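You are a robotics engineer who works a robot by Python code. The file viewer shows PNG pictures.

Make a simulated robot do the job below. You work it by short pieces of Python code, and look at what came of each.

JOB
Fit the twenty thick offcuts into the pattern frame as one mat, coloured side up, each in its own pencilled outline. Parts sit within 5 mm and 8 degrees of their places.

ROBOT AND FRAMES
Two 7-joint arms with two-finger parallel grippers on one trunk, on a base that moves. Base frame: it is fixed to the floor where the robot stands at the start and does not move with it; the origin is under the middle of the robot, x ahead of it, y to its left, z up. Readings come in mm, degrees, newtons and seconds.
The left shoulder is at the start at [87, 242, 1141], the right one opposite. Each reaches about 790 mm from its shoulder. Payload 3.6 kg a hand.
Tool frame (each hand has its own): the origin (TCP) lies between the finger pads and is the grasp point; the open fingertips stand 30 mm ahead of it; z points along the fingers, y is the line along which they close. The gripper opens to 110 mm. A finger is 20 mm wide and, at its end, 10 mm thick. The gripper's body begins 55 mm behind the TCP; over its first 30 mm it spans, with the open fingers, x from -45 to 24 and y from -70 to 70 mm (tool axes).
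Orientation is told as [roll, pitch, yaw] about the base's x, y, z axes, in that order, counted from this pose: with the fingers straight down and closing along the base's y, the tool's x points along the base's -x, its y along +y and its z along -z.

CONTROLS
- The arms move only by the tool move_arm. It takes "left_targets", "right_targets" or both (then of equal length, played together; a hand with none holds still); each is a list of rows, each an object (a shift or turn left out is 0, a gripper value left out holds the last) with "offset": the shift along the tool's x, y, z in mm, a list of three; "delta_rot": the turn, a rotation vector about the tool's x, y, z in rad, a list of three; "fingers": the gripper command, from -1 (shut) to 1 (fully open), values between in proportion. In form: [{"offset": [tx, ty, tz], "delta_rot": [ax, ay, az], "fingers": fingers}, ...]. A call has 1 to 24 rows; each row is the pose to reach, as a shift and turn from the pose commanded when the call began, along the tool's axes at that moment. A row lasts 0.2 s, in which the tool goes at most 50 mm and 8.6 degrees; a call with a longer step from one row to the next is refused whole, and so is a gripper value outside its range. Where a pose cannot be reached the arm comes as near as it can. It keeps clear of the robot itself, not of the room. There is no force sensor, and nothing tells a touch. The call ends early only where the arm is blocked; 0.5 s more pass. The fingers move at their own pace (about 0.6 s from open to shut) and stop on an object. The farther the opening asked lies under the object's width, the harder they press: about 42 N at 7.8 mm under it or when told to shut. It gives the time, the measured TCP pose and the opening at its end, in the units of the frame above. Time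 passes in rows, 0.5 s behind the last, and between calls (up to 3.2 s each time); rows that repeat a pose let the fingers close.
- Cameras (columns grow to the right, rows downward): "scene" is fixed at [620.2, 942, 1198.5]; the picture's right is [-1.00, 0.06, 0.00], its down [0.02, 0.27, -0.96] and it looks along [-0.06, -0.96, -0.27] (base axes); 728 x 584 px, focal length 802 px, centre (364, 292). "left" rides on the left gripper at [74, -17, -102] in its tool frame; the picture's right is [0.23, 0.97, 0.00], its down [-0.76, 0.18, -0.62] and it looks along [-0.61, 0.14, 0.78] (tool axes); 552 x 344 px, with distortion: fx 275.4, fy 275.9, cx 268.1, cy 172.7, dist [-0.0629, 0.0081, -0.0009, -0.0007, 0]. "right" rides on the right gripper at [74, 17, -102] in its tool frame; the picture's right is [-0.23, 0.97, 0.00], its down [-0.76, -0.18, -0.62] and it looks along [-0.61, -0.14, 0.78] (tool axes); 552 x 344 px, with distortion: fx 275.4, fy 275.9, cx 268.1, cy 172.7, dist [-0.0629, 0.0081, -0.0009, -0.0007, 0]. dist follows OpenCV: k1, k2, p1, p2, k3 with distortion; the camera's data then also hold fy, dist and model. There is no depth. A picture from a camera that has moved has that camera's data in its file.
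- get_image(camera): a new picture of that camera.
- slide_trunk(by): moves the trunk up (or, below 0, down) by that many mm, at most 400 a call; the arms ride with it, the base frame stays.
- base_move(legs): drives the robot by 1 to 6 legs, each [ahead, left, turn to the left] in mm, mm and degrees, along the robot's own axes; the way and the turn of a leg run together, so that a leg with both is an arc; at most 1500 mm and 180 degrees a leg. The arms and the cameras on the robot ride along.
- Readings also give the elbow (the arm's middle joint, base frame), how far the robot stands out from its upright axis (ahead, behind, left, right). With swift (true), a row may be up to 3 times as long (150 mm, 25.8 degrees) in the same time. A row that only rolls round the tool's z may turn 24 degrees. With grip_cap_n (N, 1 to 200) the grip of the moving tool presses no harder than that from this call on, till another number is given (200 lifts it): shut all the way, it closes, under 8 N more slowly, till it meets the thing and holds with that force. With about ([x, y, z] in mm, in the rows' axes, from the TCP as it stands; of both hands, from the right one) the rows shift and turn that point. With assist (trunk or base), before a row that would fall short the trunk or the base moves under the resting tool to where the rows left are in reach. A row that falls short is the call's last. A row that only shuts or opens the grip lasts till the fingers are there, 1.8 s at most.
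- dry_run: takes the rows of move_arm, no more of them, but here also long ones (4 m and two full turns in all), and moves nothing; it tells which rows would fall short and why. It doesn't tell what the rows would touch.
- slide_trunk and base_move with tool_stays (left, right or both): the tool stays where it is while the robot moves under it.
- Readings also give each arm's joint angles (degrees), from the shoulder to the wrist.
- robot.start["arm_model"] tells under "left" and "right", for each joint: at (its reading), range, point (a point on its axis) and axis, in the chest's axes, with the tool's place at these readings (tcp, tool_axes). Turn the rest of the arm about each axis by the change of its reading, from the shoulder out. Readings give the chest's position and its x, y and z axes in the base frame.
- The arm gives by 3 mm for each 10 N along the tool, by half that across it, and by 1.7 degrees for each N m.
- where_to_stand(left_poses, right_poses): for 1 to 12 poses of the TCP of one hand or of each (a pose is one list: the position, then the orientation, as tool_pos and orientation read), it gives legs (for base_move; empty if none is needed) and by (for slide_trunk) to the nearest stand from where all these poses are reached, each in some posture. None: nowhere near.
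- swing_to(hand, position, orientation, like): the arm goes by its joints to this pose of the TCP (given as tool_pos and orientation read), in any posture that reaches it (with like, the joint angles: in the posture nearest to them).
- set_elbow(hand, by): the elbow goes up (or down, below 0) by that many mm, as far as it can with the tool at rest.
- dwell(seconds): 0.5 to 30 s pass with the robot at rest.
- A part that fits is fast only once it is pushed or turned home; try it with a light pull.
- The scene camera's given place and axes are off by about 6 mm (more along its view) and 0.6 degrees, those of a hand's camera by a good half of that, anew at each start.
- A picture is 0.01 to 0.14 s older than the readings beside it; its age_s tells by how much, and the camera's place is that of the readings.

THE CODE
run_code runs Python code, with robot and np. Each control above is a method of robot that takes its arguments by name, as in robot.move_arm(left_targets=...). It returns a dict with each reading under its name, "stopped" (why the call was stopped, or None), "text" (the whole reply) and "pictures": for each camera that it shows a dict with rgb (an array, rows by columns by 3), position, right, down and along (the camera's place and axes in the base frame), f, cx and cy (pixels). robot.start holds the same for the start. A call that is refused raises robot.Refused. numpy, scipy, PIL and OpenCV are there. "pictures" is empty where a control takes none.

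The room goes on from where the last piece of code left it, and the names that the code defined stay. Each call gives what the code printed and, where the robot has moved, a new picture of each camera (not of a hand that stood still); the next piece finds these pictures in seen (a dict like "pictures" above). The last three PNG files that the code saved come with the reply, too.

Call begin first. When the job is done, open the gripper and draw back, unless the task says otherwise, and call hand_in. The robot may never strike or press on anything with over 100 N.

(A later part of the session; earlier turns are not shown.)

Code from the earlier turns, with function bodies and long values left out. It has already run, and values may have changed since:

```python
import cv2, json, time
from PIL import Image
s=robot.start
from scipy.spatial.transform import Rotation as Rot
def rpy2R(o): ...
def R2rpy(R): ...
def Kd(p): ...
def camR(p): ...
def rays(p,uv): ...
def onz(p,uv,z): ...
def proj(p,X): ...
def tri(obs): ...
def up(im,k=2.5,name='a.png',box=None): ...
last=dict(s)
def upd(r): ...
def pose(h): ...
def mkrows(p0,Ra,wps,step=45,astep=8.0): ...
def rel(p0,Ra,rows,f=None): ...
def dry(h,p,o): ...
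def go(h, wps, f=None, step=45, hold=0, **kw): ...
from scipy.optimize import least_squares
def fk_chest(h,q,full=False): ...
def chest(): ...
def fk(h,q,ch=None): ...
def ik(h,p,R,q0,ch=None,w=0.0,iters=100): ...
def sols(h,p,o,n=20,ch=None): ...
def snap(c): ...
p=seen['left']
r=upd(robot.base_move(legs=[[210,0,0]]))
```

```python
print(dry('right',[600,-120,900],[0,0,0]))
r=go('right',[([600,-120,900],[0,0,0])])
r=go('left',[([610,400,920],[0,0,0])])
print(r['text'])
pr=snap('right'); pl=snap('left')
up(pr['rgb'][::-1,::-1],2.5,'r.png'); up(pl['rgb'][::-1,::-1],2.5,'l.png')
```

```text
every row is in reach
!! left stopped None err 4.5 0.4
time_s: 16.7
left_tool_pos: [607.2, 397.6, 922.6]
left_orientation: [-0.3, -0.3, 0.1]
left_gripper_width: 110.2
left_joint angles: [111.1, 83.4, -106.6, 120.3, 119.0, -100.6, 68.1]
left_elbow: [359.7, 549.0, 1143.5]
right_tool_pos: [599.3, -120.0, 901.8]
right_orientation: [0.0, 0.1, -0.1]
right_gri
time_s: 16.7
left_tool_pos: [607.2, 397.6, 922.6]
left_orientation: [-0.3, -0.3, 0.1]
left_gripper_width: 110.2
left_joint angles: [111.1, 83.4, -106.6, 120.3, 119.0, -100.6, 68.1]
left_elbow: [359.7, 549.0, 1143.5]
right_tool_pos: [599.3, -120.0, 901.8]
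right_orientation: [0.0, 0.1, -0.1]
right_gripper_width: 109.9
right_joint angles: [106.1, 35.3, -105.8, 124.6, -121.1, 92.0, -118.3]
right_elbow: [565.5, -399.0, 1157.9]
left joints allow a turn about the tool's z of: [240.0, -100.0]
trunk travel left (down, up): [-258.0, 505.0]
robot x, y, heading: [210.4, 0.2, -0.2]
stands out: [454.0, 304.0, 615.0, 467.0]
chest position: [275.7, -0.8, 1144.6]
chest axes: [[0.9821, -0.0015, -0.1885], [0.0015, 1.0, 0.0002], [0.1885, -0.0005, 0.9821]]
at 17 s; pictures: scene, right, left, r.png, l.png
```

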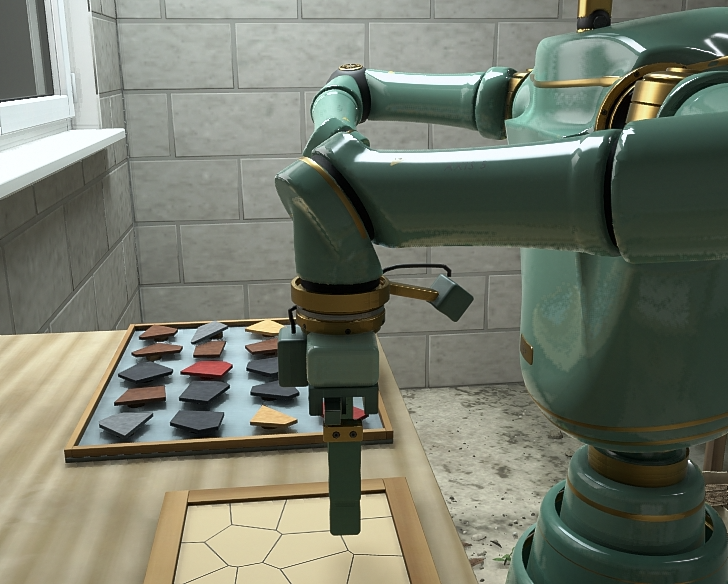

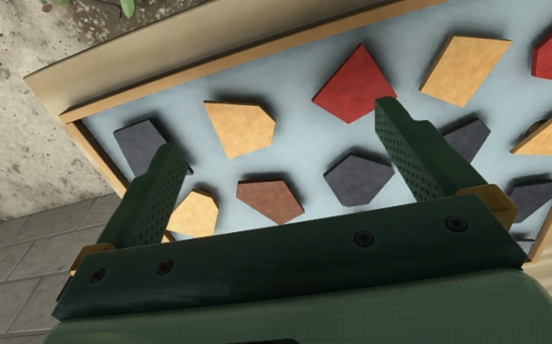

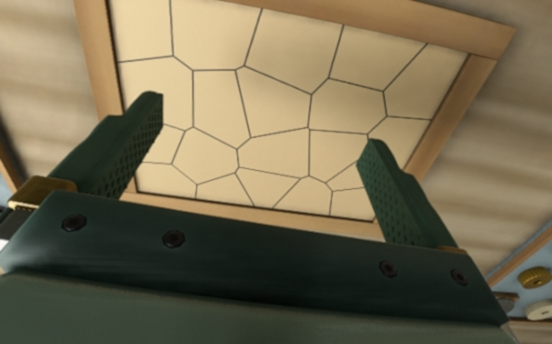

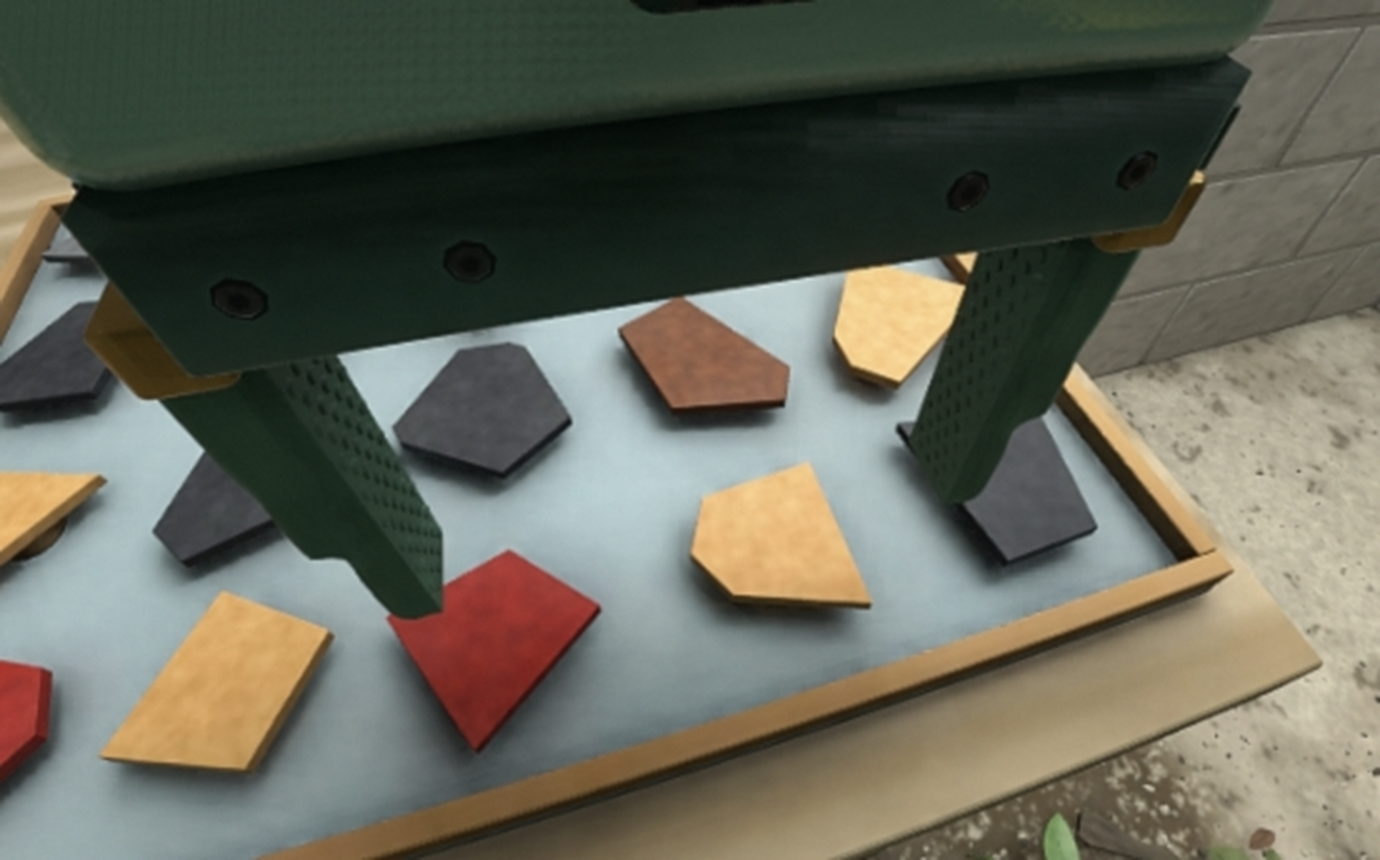

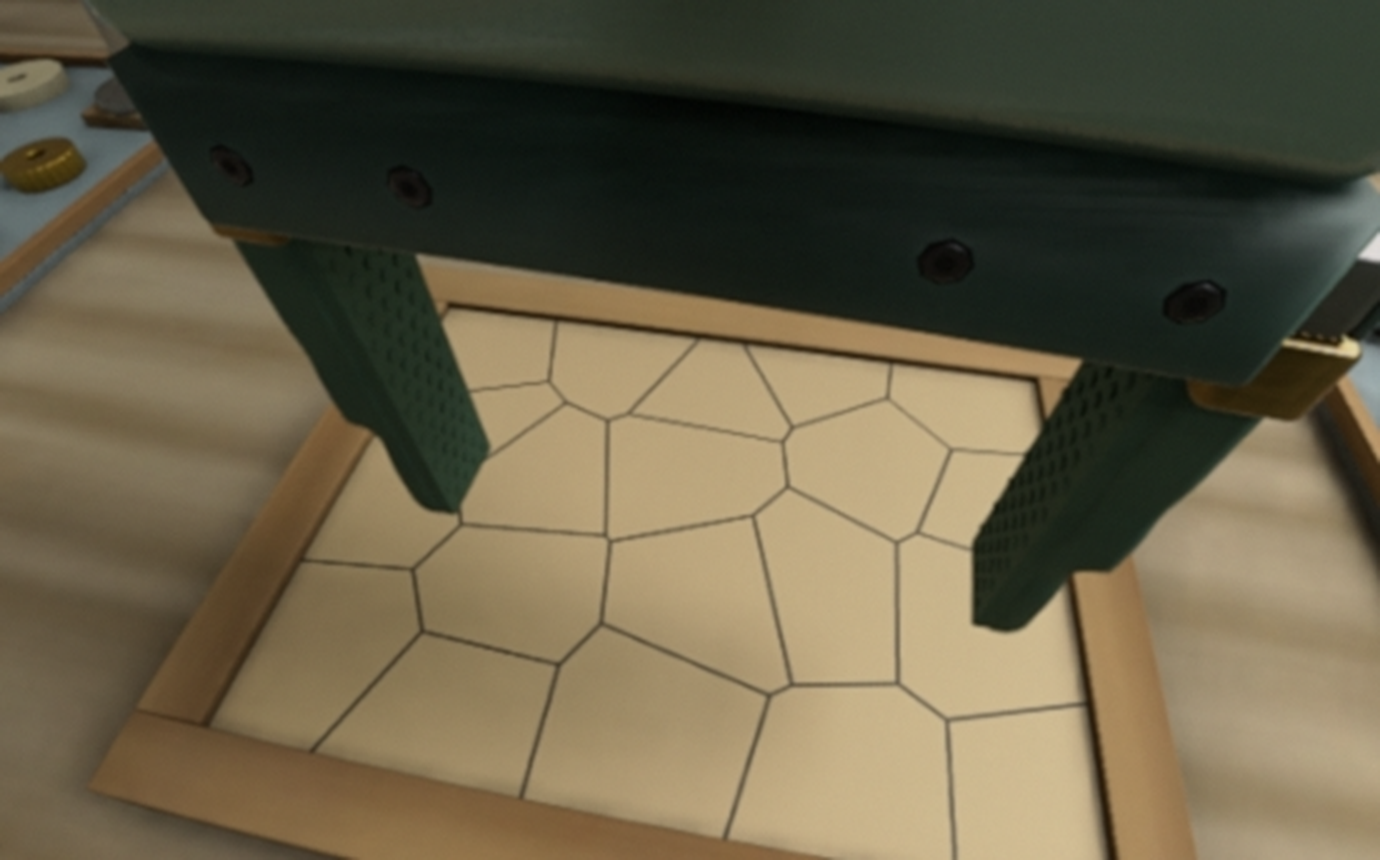

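```python
def tilt(yaw,t):
    # fingers lean by t degrees toward the camera's viewing direction (t>0: camera looks flatter)
    return rpy2R([0,-t,yaw])
R=tilt(0,25); print(R[:,2])
print(dry('right',[760,-190,885],R))
r=go('right',[([700,-180,900],tilt(0,10)),([760,-190,885],R)])
print(r['text'])
pr=snap('right'); print(pr['position'])
up(pr['rgb'][::-1,::-1],2.5,'r.png')
```

```text
[ 0.42261826  0.         -0.90630779]
every row is in reach
time_s: 18.1
left_tool_pos: [607.4, 397.5, 922.9]
left_orientation: [-0.3, -0.3, 0.2]
left_gripper_width: 110.2
left_joint angles: [111.2, 83.4, -106.6, 120.4, 119.0, -100.7, 68.3]
left_elbow: [359.7, 549.0, 1143.5]
right_tool_pos: [758.7, -190.1, 884.3]
right_orientation: [-0.2, -24.9, 0.3]
right_gripper_width: 109.9
right_joint angles: [104.4, 42.0, -110.3, 109.2, -140.4, 75.9, -124.8]
right_elbow: [545.5, -432.6, 1148.0]
right joints allow a turn about the tool's z of: [320.0, -70.0]
trunk travel left (down, up): [-258.0, 505.0]
robot x, y, heading: [210.4, 0.2, -0.2]
stands out: [573.0, 304.0, 615.0, 501.0]
chest position: [275.8, -0.5, 1144.6]
chest axes: [[0.9821, -0.0016, -0.1886], [0.0016, 1.0, -0.0001], [0.1886, -0.0002, 0.9821]]
[ 648. -173.  946.]
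at 18 s; pictures: scene, right, r.png
```

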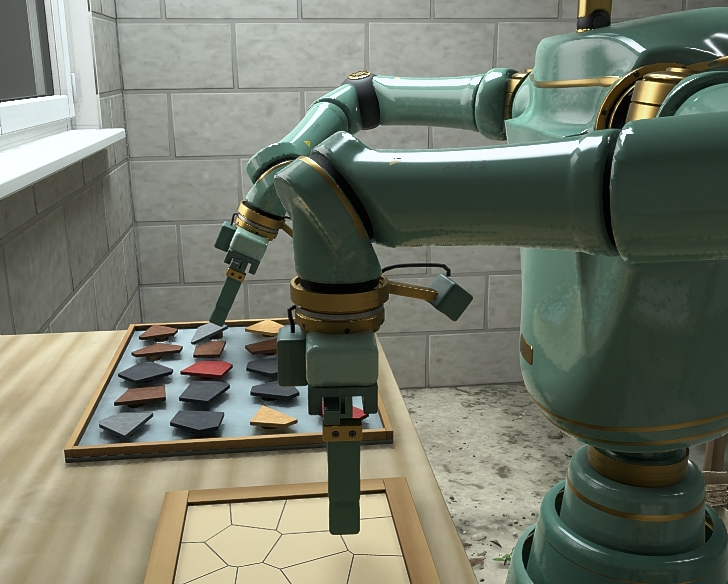

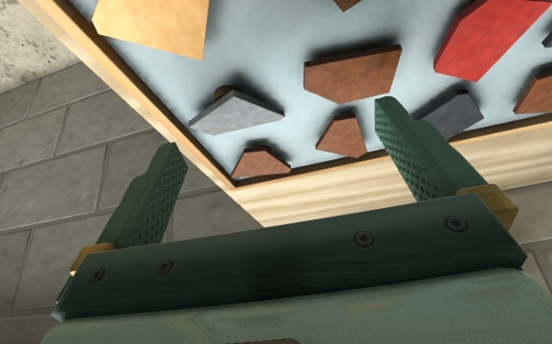

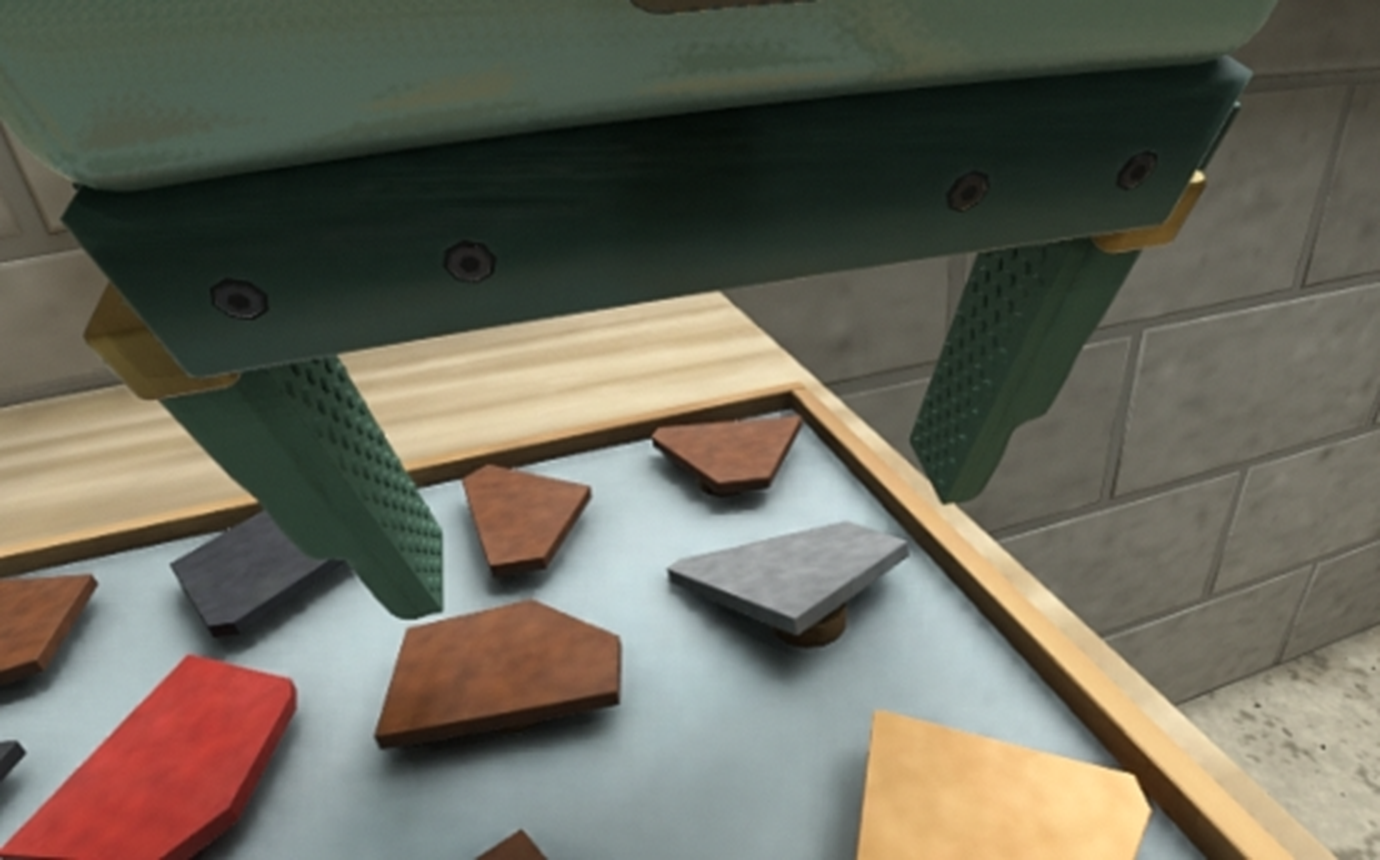

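```python
for p,R in [([720,-350,860],tilt(70,45)),([720,-350,860],tilt(90,45)),([700,-340,850],tilt(60,45))]:
    print(dry('right',p,R))
    for q in sols('right',p,R,10): print(np.round(q),np.round(fk('right',q)[2][3]))
```

```text
right hand would fall short: row 1 (row 1: joint 3, 7 at its end (1 is at the shoulder); short by 75.0 mm and 33.0 degrees; another posture of the arm reaches the last pose; with assist the robot looks for a place from which the rows are in reach)
[ 55.  70. -57.  89. -80.  67.  91.] [ 396. -527. 1058.]
[ 103.   -6.  120.   89.  -29. -125. -111.] [ 608. -233. 1137.]
[ 30.  51. -10.  89. 122. -96. -35.] [ 387. -481.  961.]
[105.  -5. 124.  89.  63. 120. -17.] [ 608. -241. 1149.]
right hand would fall short: row 1 (row 1: joint 3, 7 at its end (1 is at the shoulder); short by 95.0 mm and 52.0 degrees; another posture of the arm reaches the last pose; with assist the robot looks for a place from which the rows are in reach)
[104.  -1. 124.  75.  47. 126. -27.] [ 607. -261. 1140.]
[ 73.  64. -76.  75. -77.  86.  62.] [ 442. -509. 1070.]
[-59. 132.  19.  75. -15.  69.  36.] [ 507. -468. 1189.]
right hand would fall short: row 1 (row 1: joint 3, 7 at its end (1 is at the shoulder); short by 56.0 mm and 22.0 degrees; another posture of the arm reaches the last pose; with assist the robot looks for a place from which the rows are in reach)
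[106.  -8. 126. 100.  72. 117. -16.] [ 607. -223. 1153.]
[ -46.  132.    0.  100. -129.  -35. -131.] [ 485. -474. 1232.]
[ 27.  68. -28. 100. 119. -61. -38.] [ 355. -527. 1025.]
[ 63.  77. -75. 100. -73.  45. 107.] [ 376. -540. 1088.]
at 18 s; pictures: scene
```

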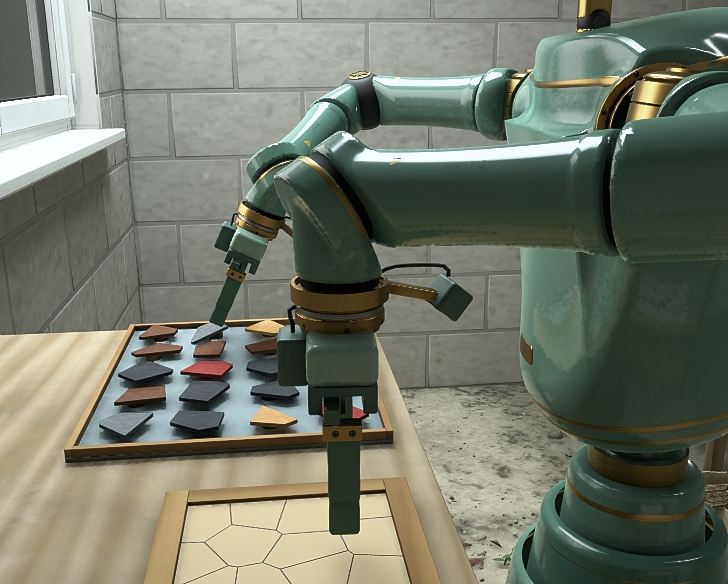

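```python
r=go('right',[([740,-250,1020],tilt(0,20))])
R=tilt(70,45)
r=upd(robot.swing_to(hand='right',position=[720,-380,1020],orientation=[float(x) for x in R2rpy(R)],like=[70,80,-57,89,-80,67,91]))
print(r['text'])
print(dry('right',[720,-350,850],R))
```

```text
time_s: 23.6
left_tool_pos: [606.8, 397.3, 922.8]
left_orientation: [-0.3, -0.3, 0.2]
left_gripper_width: 110.2
left_joint angles: [111.0, 83.4, -106.7, 120.3, 118.7, -100.4, 68.2]
left_elbow: [359.4, 545.6, 1144.1]
right_tool_pos: [720.6, -379.8, 1019.6]
right_orientation: [0.1, -45.1, 69.8]
right_gripper_width: 109.9
right_joint angles: [76.2, 76.4, -57.8, 91.1, -83.1, 88.1, 94.2]
right_elbow: [389.1, -540.0, 1115.0]
trunk travel left (down, up): [-258.0, 505.0]
robot x, y, heading: [210.4, 0.2, -0.2]
stands out: [584.0, 304.0, 615.0, 600.0]
chest position: [275.2, -0.5, 1146.9]
chest axes: [[0.9823, -0.0014, -0.1872], [0.0015, 1.0, 0.0001], [0.1872, -0.0004, 0.9823]]
every row is in reach
at 24 s; pictures: scene, right
```

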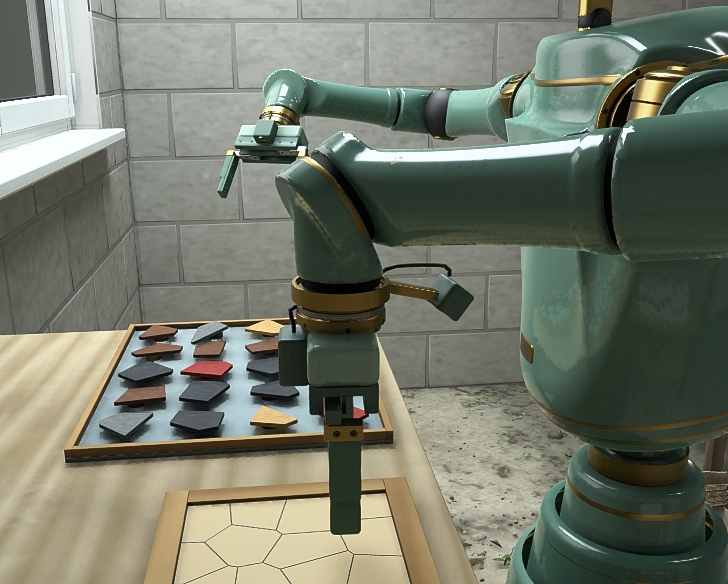

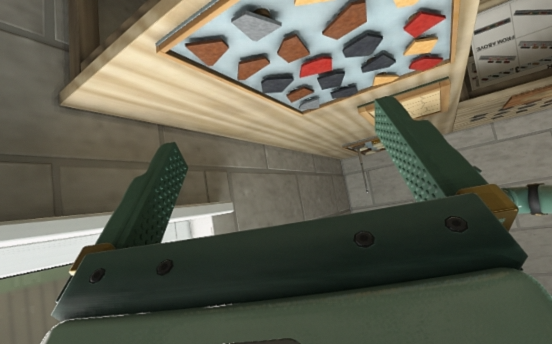

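```python
r=go('right',[([740,-300,868],tilt(70,50))],step=30)
pr=snap('right'); print(pr['position'])
up(pr['rgb'][::-1,::-1],4,'r.png',(110,130,460,300))
```

```text
[ 682.8 -412.8  878.7]
at 26 s; pictures: scene, right, r.png
```

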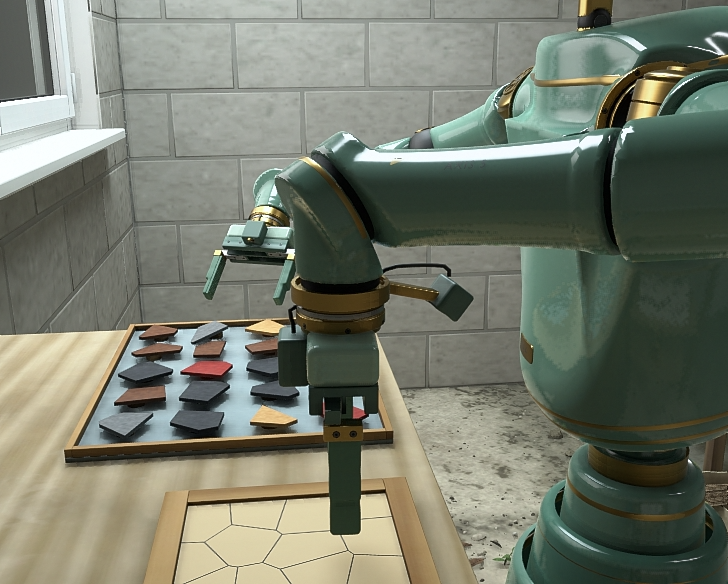

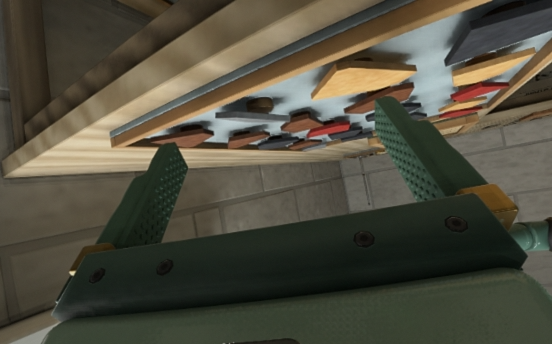

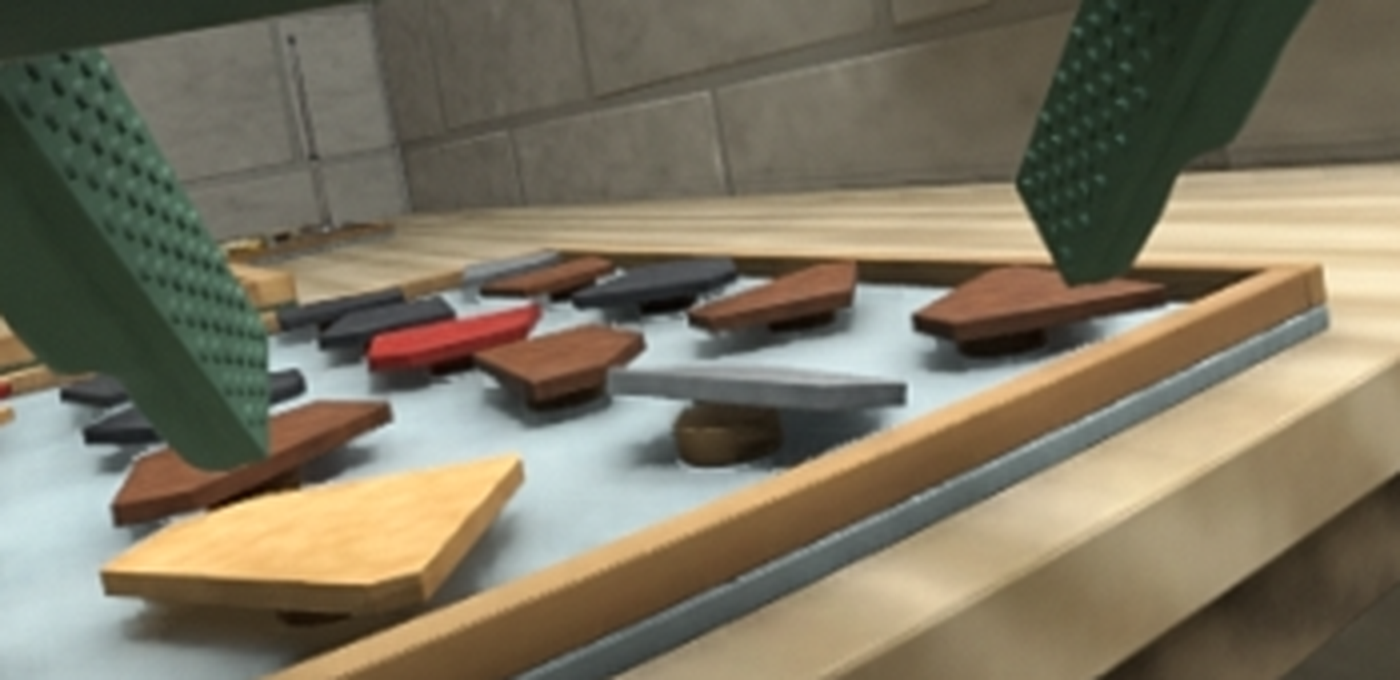

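```python
r=go('right',[([740,-330,1050],tilt(70,45)),([620,-330,1080],tilt(70,30))])
print(r['text'])
for p,o in [([620,400,900],tilt(0,-15)),([640,400,900],tilt(60,-15)),([640,400,900],tilt(-60,-15)),([640,400,900],tilt(-120,0)),([640,400,900],tilt(-180,0)),([640,400,900],tilt(90,0))]:
    print(p,np.round(R2rpy(o)),dry('left',p,o)[:150])
```

```text
time_s: 27.6
left_tool_pos: [606.9, 397.5, 922.6]
left_orientation: [-0.3, -0.3, 0.2]
left_gripper_width: 110.2
left_joint angles: [111.0, 83.3, -106.7, 120.3, 118.7, -100.4, 68.2]
left_elbow: [359.4, 545.6, 1144.1]
right_tool_pos: [619.8, -329.1, 1082.0]
right_orientation: [-0.1, -30.0, 69.5]
right_gripper_width: 109.9
right_joint angles: [86.9, 84.9, -54.5, 119.0, -95.3, 101.3, 116.4]
right_elbow: [347.9, -554.2, 1145.8]
right joints allow a turn about the tool's z of: [50.0, -280.0]
trunk travel left (down, up): [-258.0, 505.0]
robot x, y, heading: [210.4, 0.2, -0.2]
stands out: [481.0, 304.0, 615.0, 617.0]
chest position: [275.3, -0.3, 1146.9]
chest axes: [[0.9823, -0.0014, -0.1873], [0.0014, 1.0, -0.0001], [0.1873, -0.0002, 0.9823]]
[620, 400, 900] [ 0. 15.  0.] every row is in reach
[640, 400, 900] [ 0. 15. 60.] every row is in reach
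[640, 400, 900] [  0.  15. -60.] every row is in reach
[640, 400, 900] [   0.    0. -120.] every row is in reach
[640, 400, 900] [   0.    0. -180.] left hand would fall short: row 1 (row 1: joint 3, 7 at its end (1 is at the shoulder); short by 13.0 mm and 67.0 degrees; another posture of the arm 
[640, 400, 900] [ 0.  0. 90.] every row is in reach
at 28 s; pictures: scene, right
```

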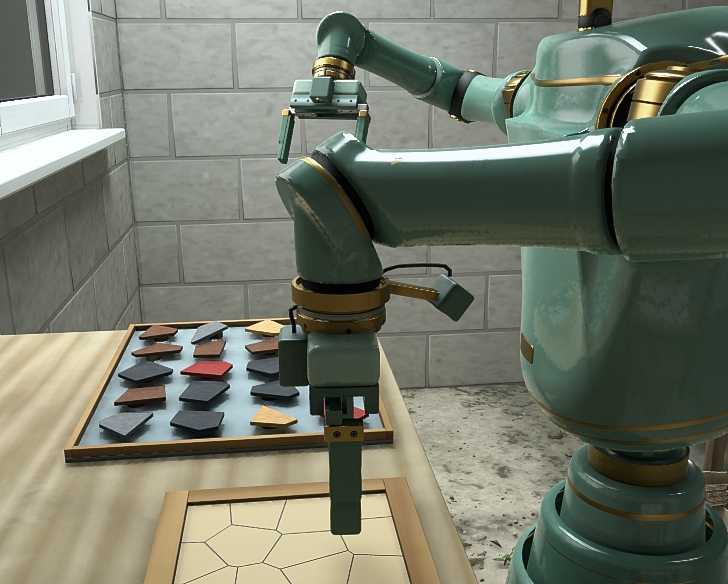

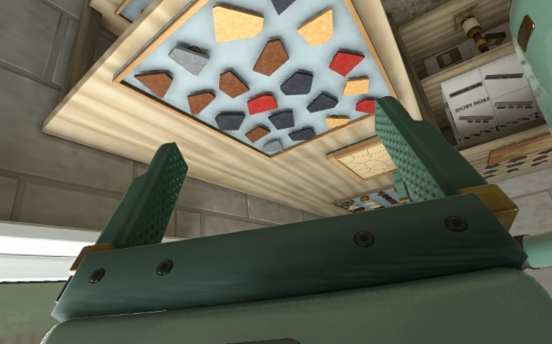

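```python
import pickle
def go(h,wps,f=None,step=45,hold=0,tol=7,**kw):
    wps=[(w[0],rpy2R(w[1]) if np.ndim(w[1])==1 else w[1])+tuple(w[2:]) for w in wps]
    p0,Ra=pose(h)
    rows=mkrows(p0,Ra,wps,step)
    rows+= [rows[-1]]*hold
    while rows:
        ch,rows=rows[:24],rows[24:]
        r=upd(robot.move_arm(**{h+'_targets':rel(p0,Ra,ch,f)},**kw))
        pm,Rm=pose(h)
        e=np.linalg.norm(pm-ch[-1][0]); ea=np.degrees(Rot.from_matrix(Rm.T@ch[-1][1]).magnitude())
        if r['stopped'] or e>tol or ea>2.5:
            print('!!',h,'stopped',r['stopped'],'err',round(e,1),round(ea,1)); print(r['text'][:400])
            raise RuntimeError('move fell short')
        p0,Ra=pm,Rm
    return r
def look(h='left'):
    r=robot.get_image(camera=h); upd(r); p=dict(r['pictures'][h]); p['tp'],p['tR']=pose(h); p['w']=last[h+'_gripper_width']; p['q']=last[h+'_joint angles']; p['t']=last['time_s']
    return p
print(robot.get_image(camera='left').keys())
CAL=[]
views=[([620,400,900],tilt(0,-15)),([680,400,900],tilt(0,-20)),([660,350,880],tilt(0,0)),([660,450,880],tilt(0,0)),([660,420,890],tilt(45,0)),([650,440,900],tilt(85,0)),([650,400,950],tilt(30,-15)),([660,380,890],tilt(-45,0)),([640,370,890],tilt(-90,0)),([620,380,900],tilt(-120,0)),([650,390,940],tilt(-60,-15)),([630,400,870],tilt(-20,0))]
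for p,R in views:
    go('left',[(p,R)],hold=1)
    c=look(); CAL.append(c); print(p,c['tp'],np.round(R2rpy(c['tR']),1),c['q'],c['age_s'])
def sheet(ims,nc,name,k=1):
    h,w=ims[0].shape[:2]; nr=-(-len(ims)//nc); S=np.zeros((nr*h,nc*w,3),np.uint8)
    for i,im in enumerate(ims): S[i//nc*h:i//nc*h+h,i%nc*w:i%nc*w+w]=im
    up(S,k,name)
sheet([c['rgb'][:260] for c in CAL],3,'a.png')
```

```text
dict_keys(['stopped', 'text', 'taken', 'pictures'])
[620, 400, 900] [621.8 401.9 898.6] [ 0.4 15.  -0.1] [108.0, 71.7, -109.7, 105.1, 131.9, -109.4, 67.4] 0.023
[680, 400, 900] [680.4 397.1 900.9] [-0.3 20.5 -0.3] [106.2, 58.5, -109.7, 85.2, 141.2, -114.9, 62.8] 0.019
[660, 350, 880] [658.5 353.3 878.6] [ 0.2 -0.   0.3] [104.6, 68.9, -108.0, 111.6, 112.6, -90.8, 70.3] 0.014
[660, 450, 880] [660.8 450.  880.3] [ 0.  -0.2 -0.1] [102.7, 77.4, -105.1, 101.5, 114.9, -91.5, 51.4] 0.025
[660, 420, 890] [660.  419.2 889.6] [-0.  -0.1 45.1] [106.8, 75.1, -108.7, 105.3, 115.5, -92.2, 102.7] 0.018
[650, 440, 900] [651.1 440.5 899.4] [-0.1  0.1 84.8] [108.6, 78.7, -108.7, 105.4, 117.1, -94.5, 139.9] 0.045
[650, 400, 950] [648.5 400.7 950.3] [ 0.1 15.1 30.1] [113.1, 71.2, -106.7, 98.4, 143.1, -113.6, 93.7] 0.036
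[660, 380, 890] [662.2 379.  887.5] [  0.   -0.2 -45.1] [95.2, 72.3, -94.9, 109.3, 114.2, -96.7, 21.9] 0.04
[640, 370, 890] [639.7 370.8 892.2] [ -0.1  -0.1 -89.9] [95.0, 75.0, -94.2, 115.3, 114.5, -98.2, -19.2] 0.032
[620, 380, 900] [617.4 379.6 899.8] [ 0.000e+00 -1.000e-01 -1.201e+02] [93.1, 79.4, -91.0, 119.7, 115.3, -100.1, -48.6] 0.027
[650, 390, 940] [653.4 389.7 939.9] [  0.1  15.  -59.6] [106.9, 67.0, -100.8, 109.1, 128.1, -122.3, 24.3] 0.017
[630, 400, 870] [627.9 401.5 869.4] [  0.2   0.3 -20.6] [95.6, 78.6, -99.7, 113.7, 110.3, -92.2, 43.0] 0.027
at 46 s; pictures: scene, left, a.png
```

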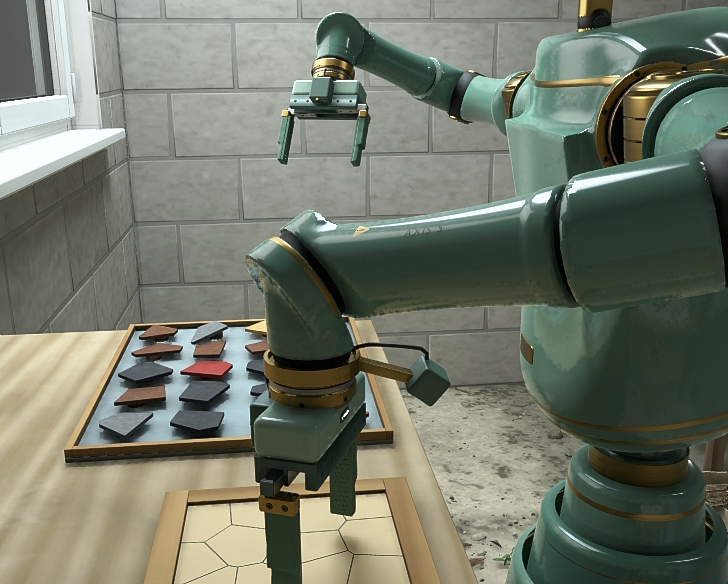

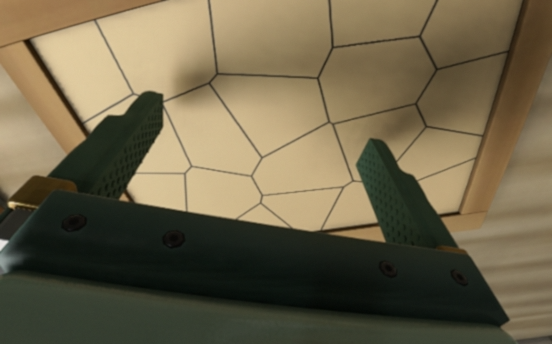

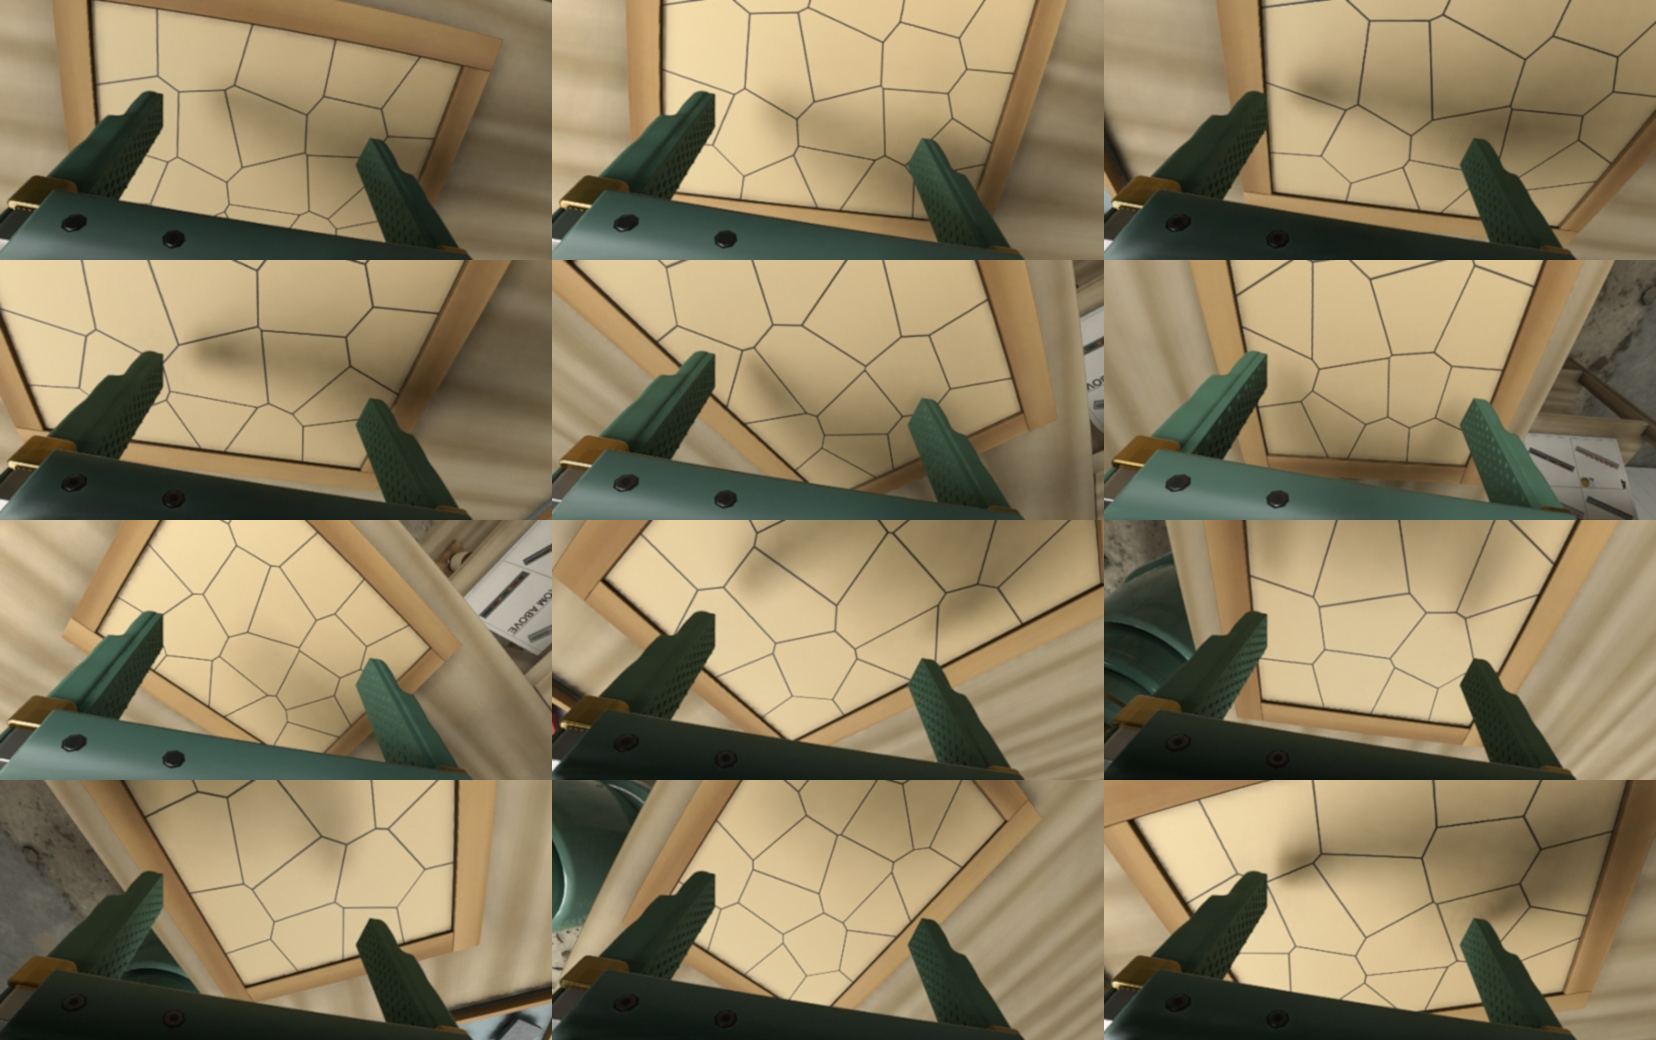

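```python
for c in CAL[:12:2]:
    print(np.round(c['tR'].T@(c['position']-c['tp']),2),np.round(Rot.from_matrix(c['tR'].T@camR(c)).as_rotvec(degrees=True),2))
def ortho(p,x0,x1,y0,y1,z,k=4):
    # image: up = +x, left = +y
    xs=x1-(np.arange(int((x1-x0)*k))+.5)/k; ys=y1-(np.arange(int((y1-y0)*k))+.5)/k
    X,Y=np.meshgrid(xs,ys,indexing='ij')
    uv=proj(p,np.c_[X.ravel(),Y.ravel(),np.full(X.size,z)]).astype(np.float32).reshape(*X.shape,2)
    return cv2.remap(p['rgb'],uv[...,0],uv[...,1],cv2.INTER_CUBIC)
a=ortho(CAL[0],520,780,260,560,812,4); b=ortho(CAL[1],520,780,260,560,812,4)
Image.fromarray(a).save('a.png'); Image.fromarray(b).save('b.png')
print(tri([(CAL[0],(307,114)),(CAL[1],(331,42)),(CAL[11],(318,78))]))
```

```text
[  72.53  -16.57 -101.71] [-32.51 -25.68  73.74]
[  72.79  -17.36 -101.66] [-32.64 -25.75  73.79]
[  72.12  -16.   -100.33] [-32.52 -25.77  73.83]
[  72.09  -16.73 -101.35] [-32.44 -25.7   73.76]
[  75.05  -17.75 -101.9 ] [-32.53 -25.81  73.77]
[  75.1   -16.57 -101.24] [-32.43 -25.72  73.85]
(array([609.17121253, 433.25732694, 821.32397497]), [array([-0.4, -0.6]), array([-0.7, -0.2]), array([1.5, 0.6])])
at 46 s; pictures: a.png, b.png
```

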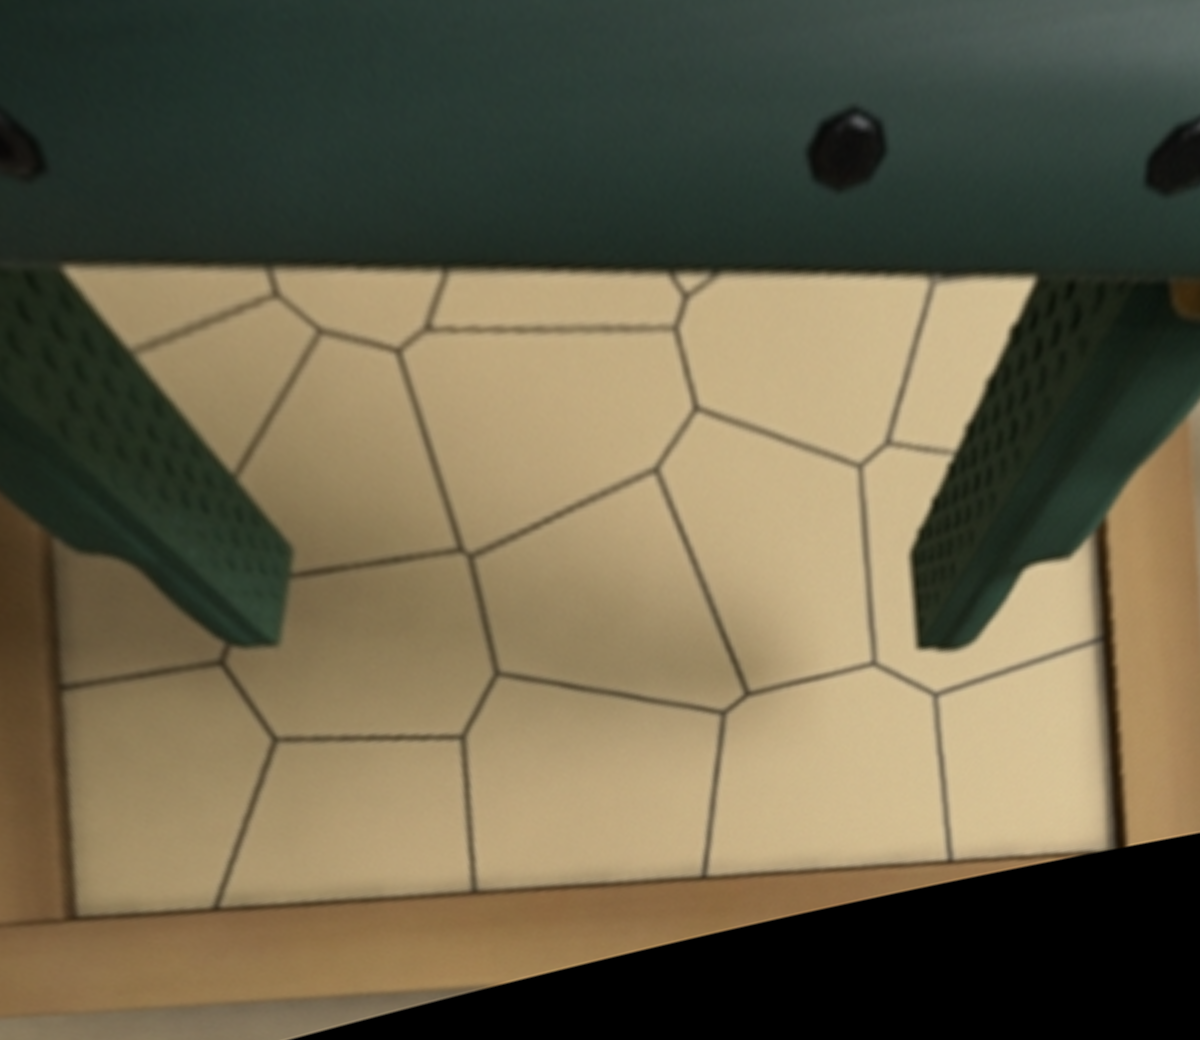

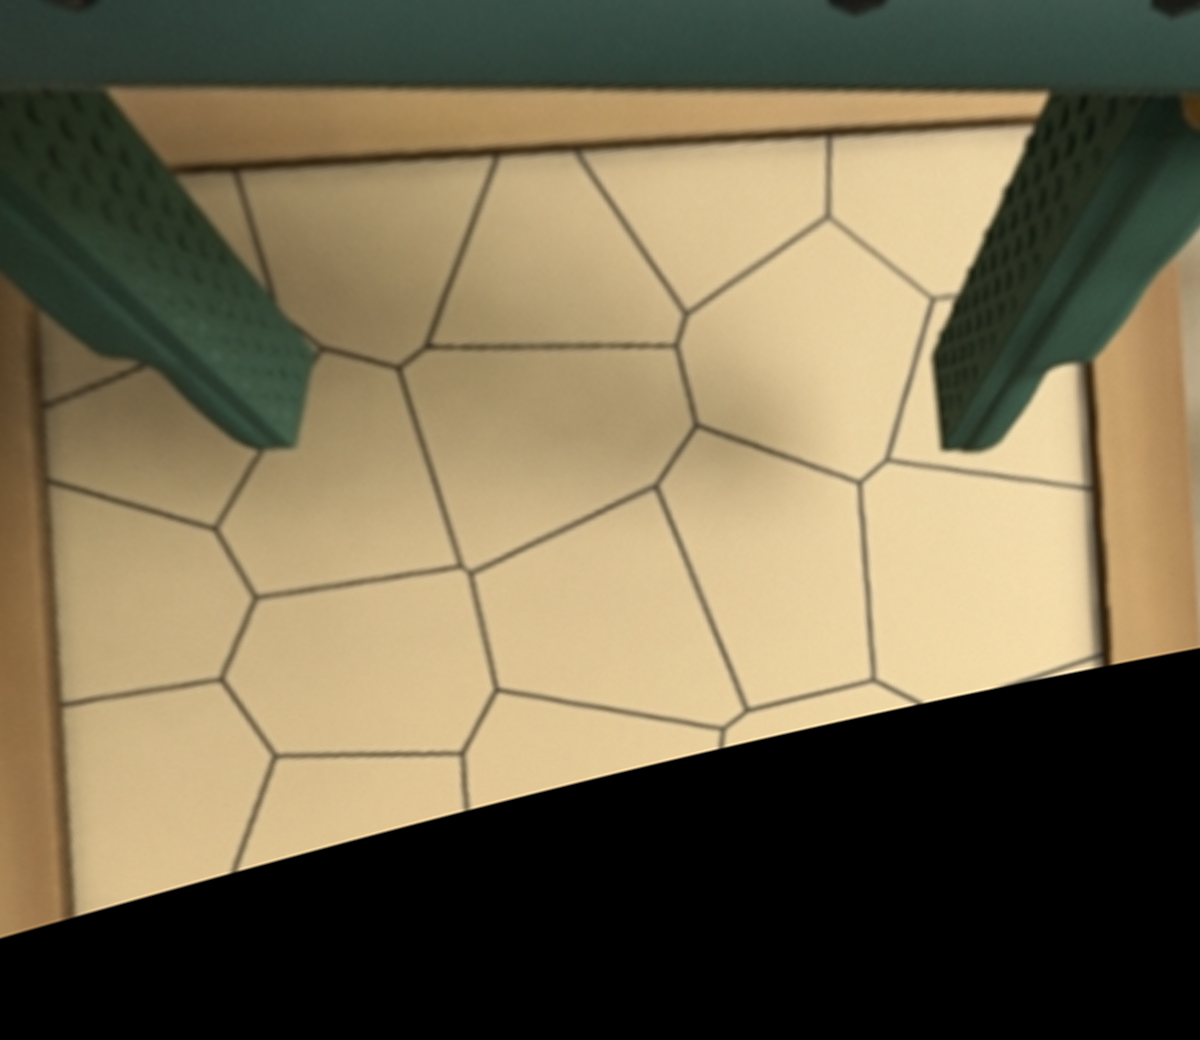

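```python
from scipy.ndimage import map_coordinates, gaussian_filter
Vb={0:(828,216),1:(934,298),2:(686,313),3:(677,346),4:(428,346),5:(400,368),6:(320,348),7:(275,312),8:(696,426),9:(657,486),10:(860,482),11:(888,460),12:(471,572),13:(462,566),14:(257,597),15:(217,528),16:(222,679),17:(276,756),18:(463,753),19:(497,690),20:(723,728),21:(747,709),22:(874,680),23:(936,710),
't0':(238,172),'t1':(497,157),'t2':(579,152),'t3':(829,137),'r0':(1081,283),'r1':(1092,488),'r2':(1102,656),'b3':(950,877),'b2':(705,894),'b1':(475,908),'b0':(217,925),'l0':(63,705),'l1':(48,481),'l2':(44,407),
'FL':(30,182),'FR':(1072,123),'NR':(1115,868),'NL':(74,933)}
names=list(Vb); idx={n:i for i,n in enumerate(names)}
V=np.array([[780-(v[1]+.5)/4,560-(v[0]+.5)/4,812] for v in Vb.values()])
V=onz(CAL[1],proj(CAL[1],V),820)
E=[(0,'t3'),(0,1),(0,2),(1,'r0'),(1,11),(2,'t2'),(2,3),(3,4),(3,8),(4,'t1'),(4,5),(5,6),(5,13),(6,7),(6,15),(7,'t0'),(7,'l2'),(8,9),(8,10),(9,12),(9,21),(10,11),(10,22),(11,'r1'),(12,13),(12,19),(13,14),(14,15),(14,16),(15,'l1'),(16,'l0'),(16,17),(17,'b0'),(17,18),(18,'b1'),(18,19),(19,20),(20,'b2'),(20,21),(21,22),(22,23),(23,'b3'),(23,'r2')]
EI=np.array([(idx[a],idx[b]) for a,b in E])
def ridge(p,V,W=6,sp=2.5,marg=2.5,edges=None):
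    im=p['rgb'].astype(float); g=im.mean(2); out=[]
    for ei,(a,b) in enumerate(EI):
        if edges is not None and ei not in edges: continue
        L=np.linalg.norm(V[b]-V[a])
        if L<2*marg+1: continue
        ts=np.linspace(marg/L,1-marg/L,max(2,int((L-2*marg)/sp)))
        X=V[a]+ts[:,None]*(V[b]-V[a]); 
        cz=(X-p['position'])@camR(p)
        if (cz[:,2]<20).any(): continue
        uv=proj(p,X); d=proj(p,X+(V[b]-V[a])/L*.5)-uv; d/=np.linalg.norm(d,axis=1,keepdims=True); n=np.c_[-d[:,1],d[:,0]]
        ss=np.arange(-W-3,W+3.01,.25)
        for u,nn,dd,czz in zip(uv,n,d,cz):
            if not(W+4<u[0]<552-W-5 and W+4<u[1]<344-W-5) or abs(czz[0]/czz[2])>1.3 or abs(czz[1]/czz[2])>1: continue
            pts=u+ss[:,None]*nn
            pr=np.mean([map_coordinates(g,[(pts+k*dd)[:,1],(pts+k*dd)[:,0]],order=1) for k in(-1,0,1)],0)
            ri=map_coordinates(im[...,0],[pts[:,1],pts[:,0]],order=1); gi=map_coordinates(im[...,1],[pts[:,1],pts[:,0]],order=1)
            sc=np.minimum(pr[:-24],pr[24:])-pr[12:-12]
            j=np.argmax(sc); 
            if j==0 or j==len(sc)-1: continue
            jj=j+12; l,r_=pr[jj-12],pr[jj+12]
            if sc[j]<0.12*min(l,r_) or abs(l-r_)>0.1*max(l,r_) or min(l,r_)<60: continue
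            if not(1.05<ri[jj-12]/gi[jj-12]<1.22 and 1.05<ri[jj+12]/gi[jj+12]<1.22): continue
            w=np.linspace(l,r_,25)-pr[jj-12:jj+13]; w=np.clip(w-0.25*w.max(),0,None)
            out.append((ei,)+tuple(u+nn*(w@ss[jj-12:jj+13])/w.sum()))
    return np.array(out).reshape(-1,3)
def withpose(p,pos,R):
    q=dict(p); q['position']=pos; q['right'],q['down'],q['along']=R.T; return q
def lineres(p,V,ob):
    X=onz(p,ob[:,1:],V[0,2])[:,:2]; e=EI[ob[:,0].astype(int)]
    a=V[e[:,0],:2]; d=V[e[:,1],:2]-a; d/=np.linalg.norm(d,axis=1,keepdims=True)
    return (X-a)[:,0]*d[:,1]-(X-a)[:,1]*d[:,0]
def adj(p,x): return withpose(p,p['position']+x[:3],Rot.from_rotvec(x[3:]/200).as_matrix()@camR(p))
def fitview(p,V,Ws=(8,4,2),edges=None,pw=0.1):
    q=p; x=np.zeros(6)
    for W in Ws:
        ob=ridge(q,V,W,edges=edges)
        x=least_squares(lambda x:np.r_[lineres(adj(p,x),V,ob),pw*x],x,loss='soft_l1',f_scale=0.3).x
        q=adj(p,x)
    return q,ob,x
FQ=[];OB=[]
for c in CAL:
    q,ob,x=fitview(c,V); FQ.append(q);OB.append(ob); print(len(ob),np.round(x,1),np.round(np.median(np.abs(lineres(q,V,ob))),2))
```

```text
348 [-1.1  0.   0.1 -0.3  0.2 -0. ] 0.09
375 [-0.2 -0.  -0.  -0.2 -0.2  0. ] 0.09
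365 [-0.1  3.  -0.8 -1.  -0.  -0.5] 0.09
302 [-1.1  0.6 -0.  -0.2  0.3 -0.7] 0.08
319 [-0.7  0.1  0.3 -0.2 -1.1 -0.5] 0.08
298 [-1.  -0.4 -0.1  1.2 -1.1 -0.6] 0.08
415 [-1.3 -0.5 -0.8  0.6 -1.  -0.3] 0.1
312 [ 1.6 -0.1 -1.2  0.2  0.8 -0.6] 0.11
253 [ 1.6 -0.2 -0.9  0.8  1.  -0.6] 0.09
266 [ 0.8 -0.7 -0.3  0.9  1.1 -0.1] 0.09
372 [ 0.8 -0.1 -0.2  0.8  1.  -0.2] 0.09
367 [ 0.4  1.8 -0.2 -0.6  0.4 -0.3] 0.08
at 46 s; pictures: none, as the robot has not moved
```

```python
Rm0=Rot.from_matrix([c['tR'].T@camR(c) for c in CAL]).mean().as_matrix(); tm0=np.mean([c['tR'].T@(c['position']-c['tp']) for c in CAL],0)
print(tm0,Rm0.T)
def toolfrompic(p):
    Rt=camR(p)@Rm0.T; return p['position']-Rt@tm0,Rt
nV=len(names); bord=[i for i,n in enumerate(names) if isinstance(n,str)]
def BA(src):
    def unpack(x):
        Vv=V.copy(); Vv[:,:2]+=x[:2*nV].reshape(-1,2); Vv[:,2]+=x[2*nV]
        he=x[2*nV+1:2*nV+7]; return Vv,tm0+he[:3],Rot.from_rotvec(he[3:]/200).as_matrix()@Rm0,x[2*nV+7:].reshape(-1,6)
    def views(x):
        Vv,tm,Rm,d=unpack(x); Q=[]
        for c,dd in zip(CAL,d):
            tp,tR=toolfrompic(c) if src=='pic' else (c['tp'],c['tR'])
            tR=Rot.from_rotvec(dd[3:]/200).as_matrix()@tR; tp=tp+dd[:3]
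            Q.append(withpose(c,tp+tR@tm,tR@Rm))
        return Q
    def f(x):
        Vv,tm,Rm,d=unpack(x)
        return np.concatenate([lineres(q,Vv,ob)/0.15 for q,ob in zip(views(x),OB)]+[(d/np.array([.8,.8,.8,.3,.3,.3])).ravel(),x[:2*nV]/30,x[2*nV+1:2*nV+7]/5])
    r=least_squares(f,np.zeros(2*nV+7+6*len(CAL)),loss='soft_l1',f_scale=2)
    return unpack(r.x)+(views(r.x),r)
for src in('tool','pic'):
    Vv,tm,Rm,d,Q,r_=BA(src)
    cov=np.linalg.inv(r_.jac.T@r_.jac)
    print(src,'z',Vv[0,2],'tm',tm,np.round(Rot.from_matrix(Rm@Rm0.T).as_rotvec(degrees=True),2),'sd',np.round(np.sqrt(np.diag(cov))[2*nV:2*nV+7],2)); print(np.round(d,2)); print([round(np.median(np.abs(lineres(q,Vv,ob))),3) for q,ob in zip(Q,OB)])
```

```text
[  73.58454713  -16.49979036 -101.4528776 ] [[ 2.27405848e-01  9.73800035e-01 -2.68512858e-04]
 [-7.61998240e-01  1.77773307e-01 -6.22700034e-01]
 [-6.06337581e-01  1.41810236e-01  7.82460603e-01]]
tool z 819.9198223348976 tm [ 73.28027636 -15.87731499 -99.59111965] [ 0.29 -0.01  0.16] sd [1.9  0.5  0.39 1.77 0.12 0.11 0.68]
[[ 0.17 -0.9   0.31  0.06  0.26  0.01]
 [-0.13 -0.11  0.02  0.1  -0.14 -0.02]
 [ 0.69  0.97  0.26 -0.13 -0.33 -0.11]
 [-0.4  -0.65 -0.55 -0.43  0.06 -0.13]
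 [ 0.55  0.24 -0.13  0.06 -0.11 -0.14]
 [-1.05 -0.24  0.08  0.19  0.11  0.3 ]
 [ 0.66  0.08 -0.92  0.05 -0.11 -0.06]
 [-0.51  0.22  0.69  0.09 -0.19  0.03]
 [-0.36  0.39 -0.12  0.09 -0.08 -0.06]
 [ 0.75 -0.7   0.47  0.37  0.05  0.01]
 [-0.69  0.7  -0.36  0.37  0.15 -0.28]
 [ 0.27  0.05  0.18  0.01 -0.1   0.52]]
[np.float64(0.028), np.float64(0.027), np.float64(0.025), np.float64(0.028), np.float64(0.027), np.float64(0.029), np.float64(0.03), np.float64(0.022), np.float64(0.028), np.float64(0.024), np.float64(0.029), np.float64(0.027)]
pic z 820.3244796837226 tm [ 72.96149857 -15.08562791 -98.80492119] [ 0.29 -0.    0.18] sd [1.91 0.51 0.37 1.76 0.12 0.11 0.69]
[[-0.4  -0.47  0.3  -0.09  0.17 -0.09]
 [ 0.01 -0.43  0.3   0.02 -0.21  0.15]
 [-0.12  2.45  0.04 -0.52 -0.08 -0.07]
 [-1.11 -1.01  0.16  0.15  0.18 -0.2 ]
 [ 0.38 -0.48  1.01 -0.04 -0.14  0.08]
 [ 0.1   0.21  0.54  0.35  0.01 -0.06]
 [ 0.05  0.34 -0.76  0.2  -0.24 -0.14]
 [ 0.56 -0.46 -0.81  0.15 -0.04 -0.15]
 [ 0.32  0.23 -0.6   0.22 -0.05  0.01]
 [-0.31 -0.14  0.06  0.04 -0.08  0.53]
 [-0.14  0.08 -0.81  0.17  0.02 -0.03]
 [ 0.53  0.63  0.49  0.07  0.07  0.08]]
[np.float64(0.028), np.float64(0.027), np.float64(0.025), np.float64(0.027), np.float64(0.027), np.float64(0.028), np.float64(0.03), np.float64(0.021), np.float64(0.028), np.float64(0.025), np.float64(0.028), np.float64(0.026)]
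at 46 s; pictures: none, as the robot has not moved
```

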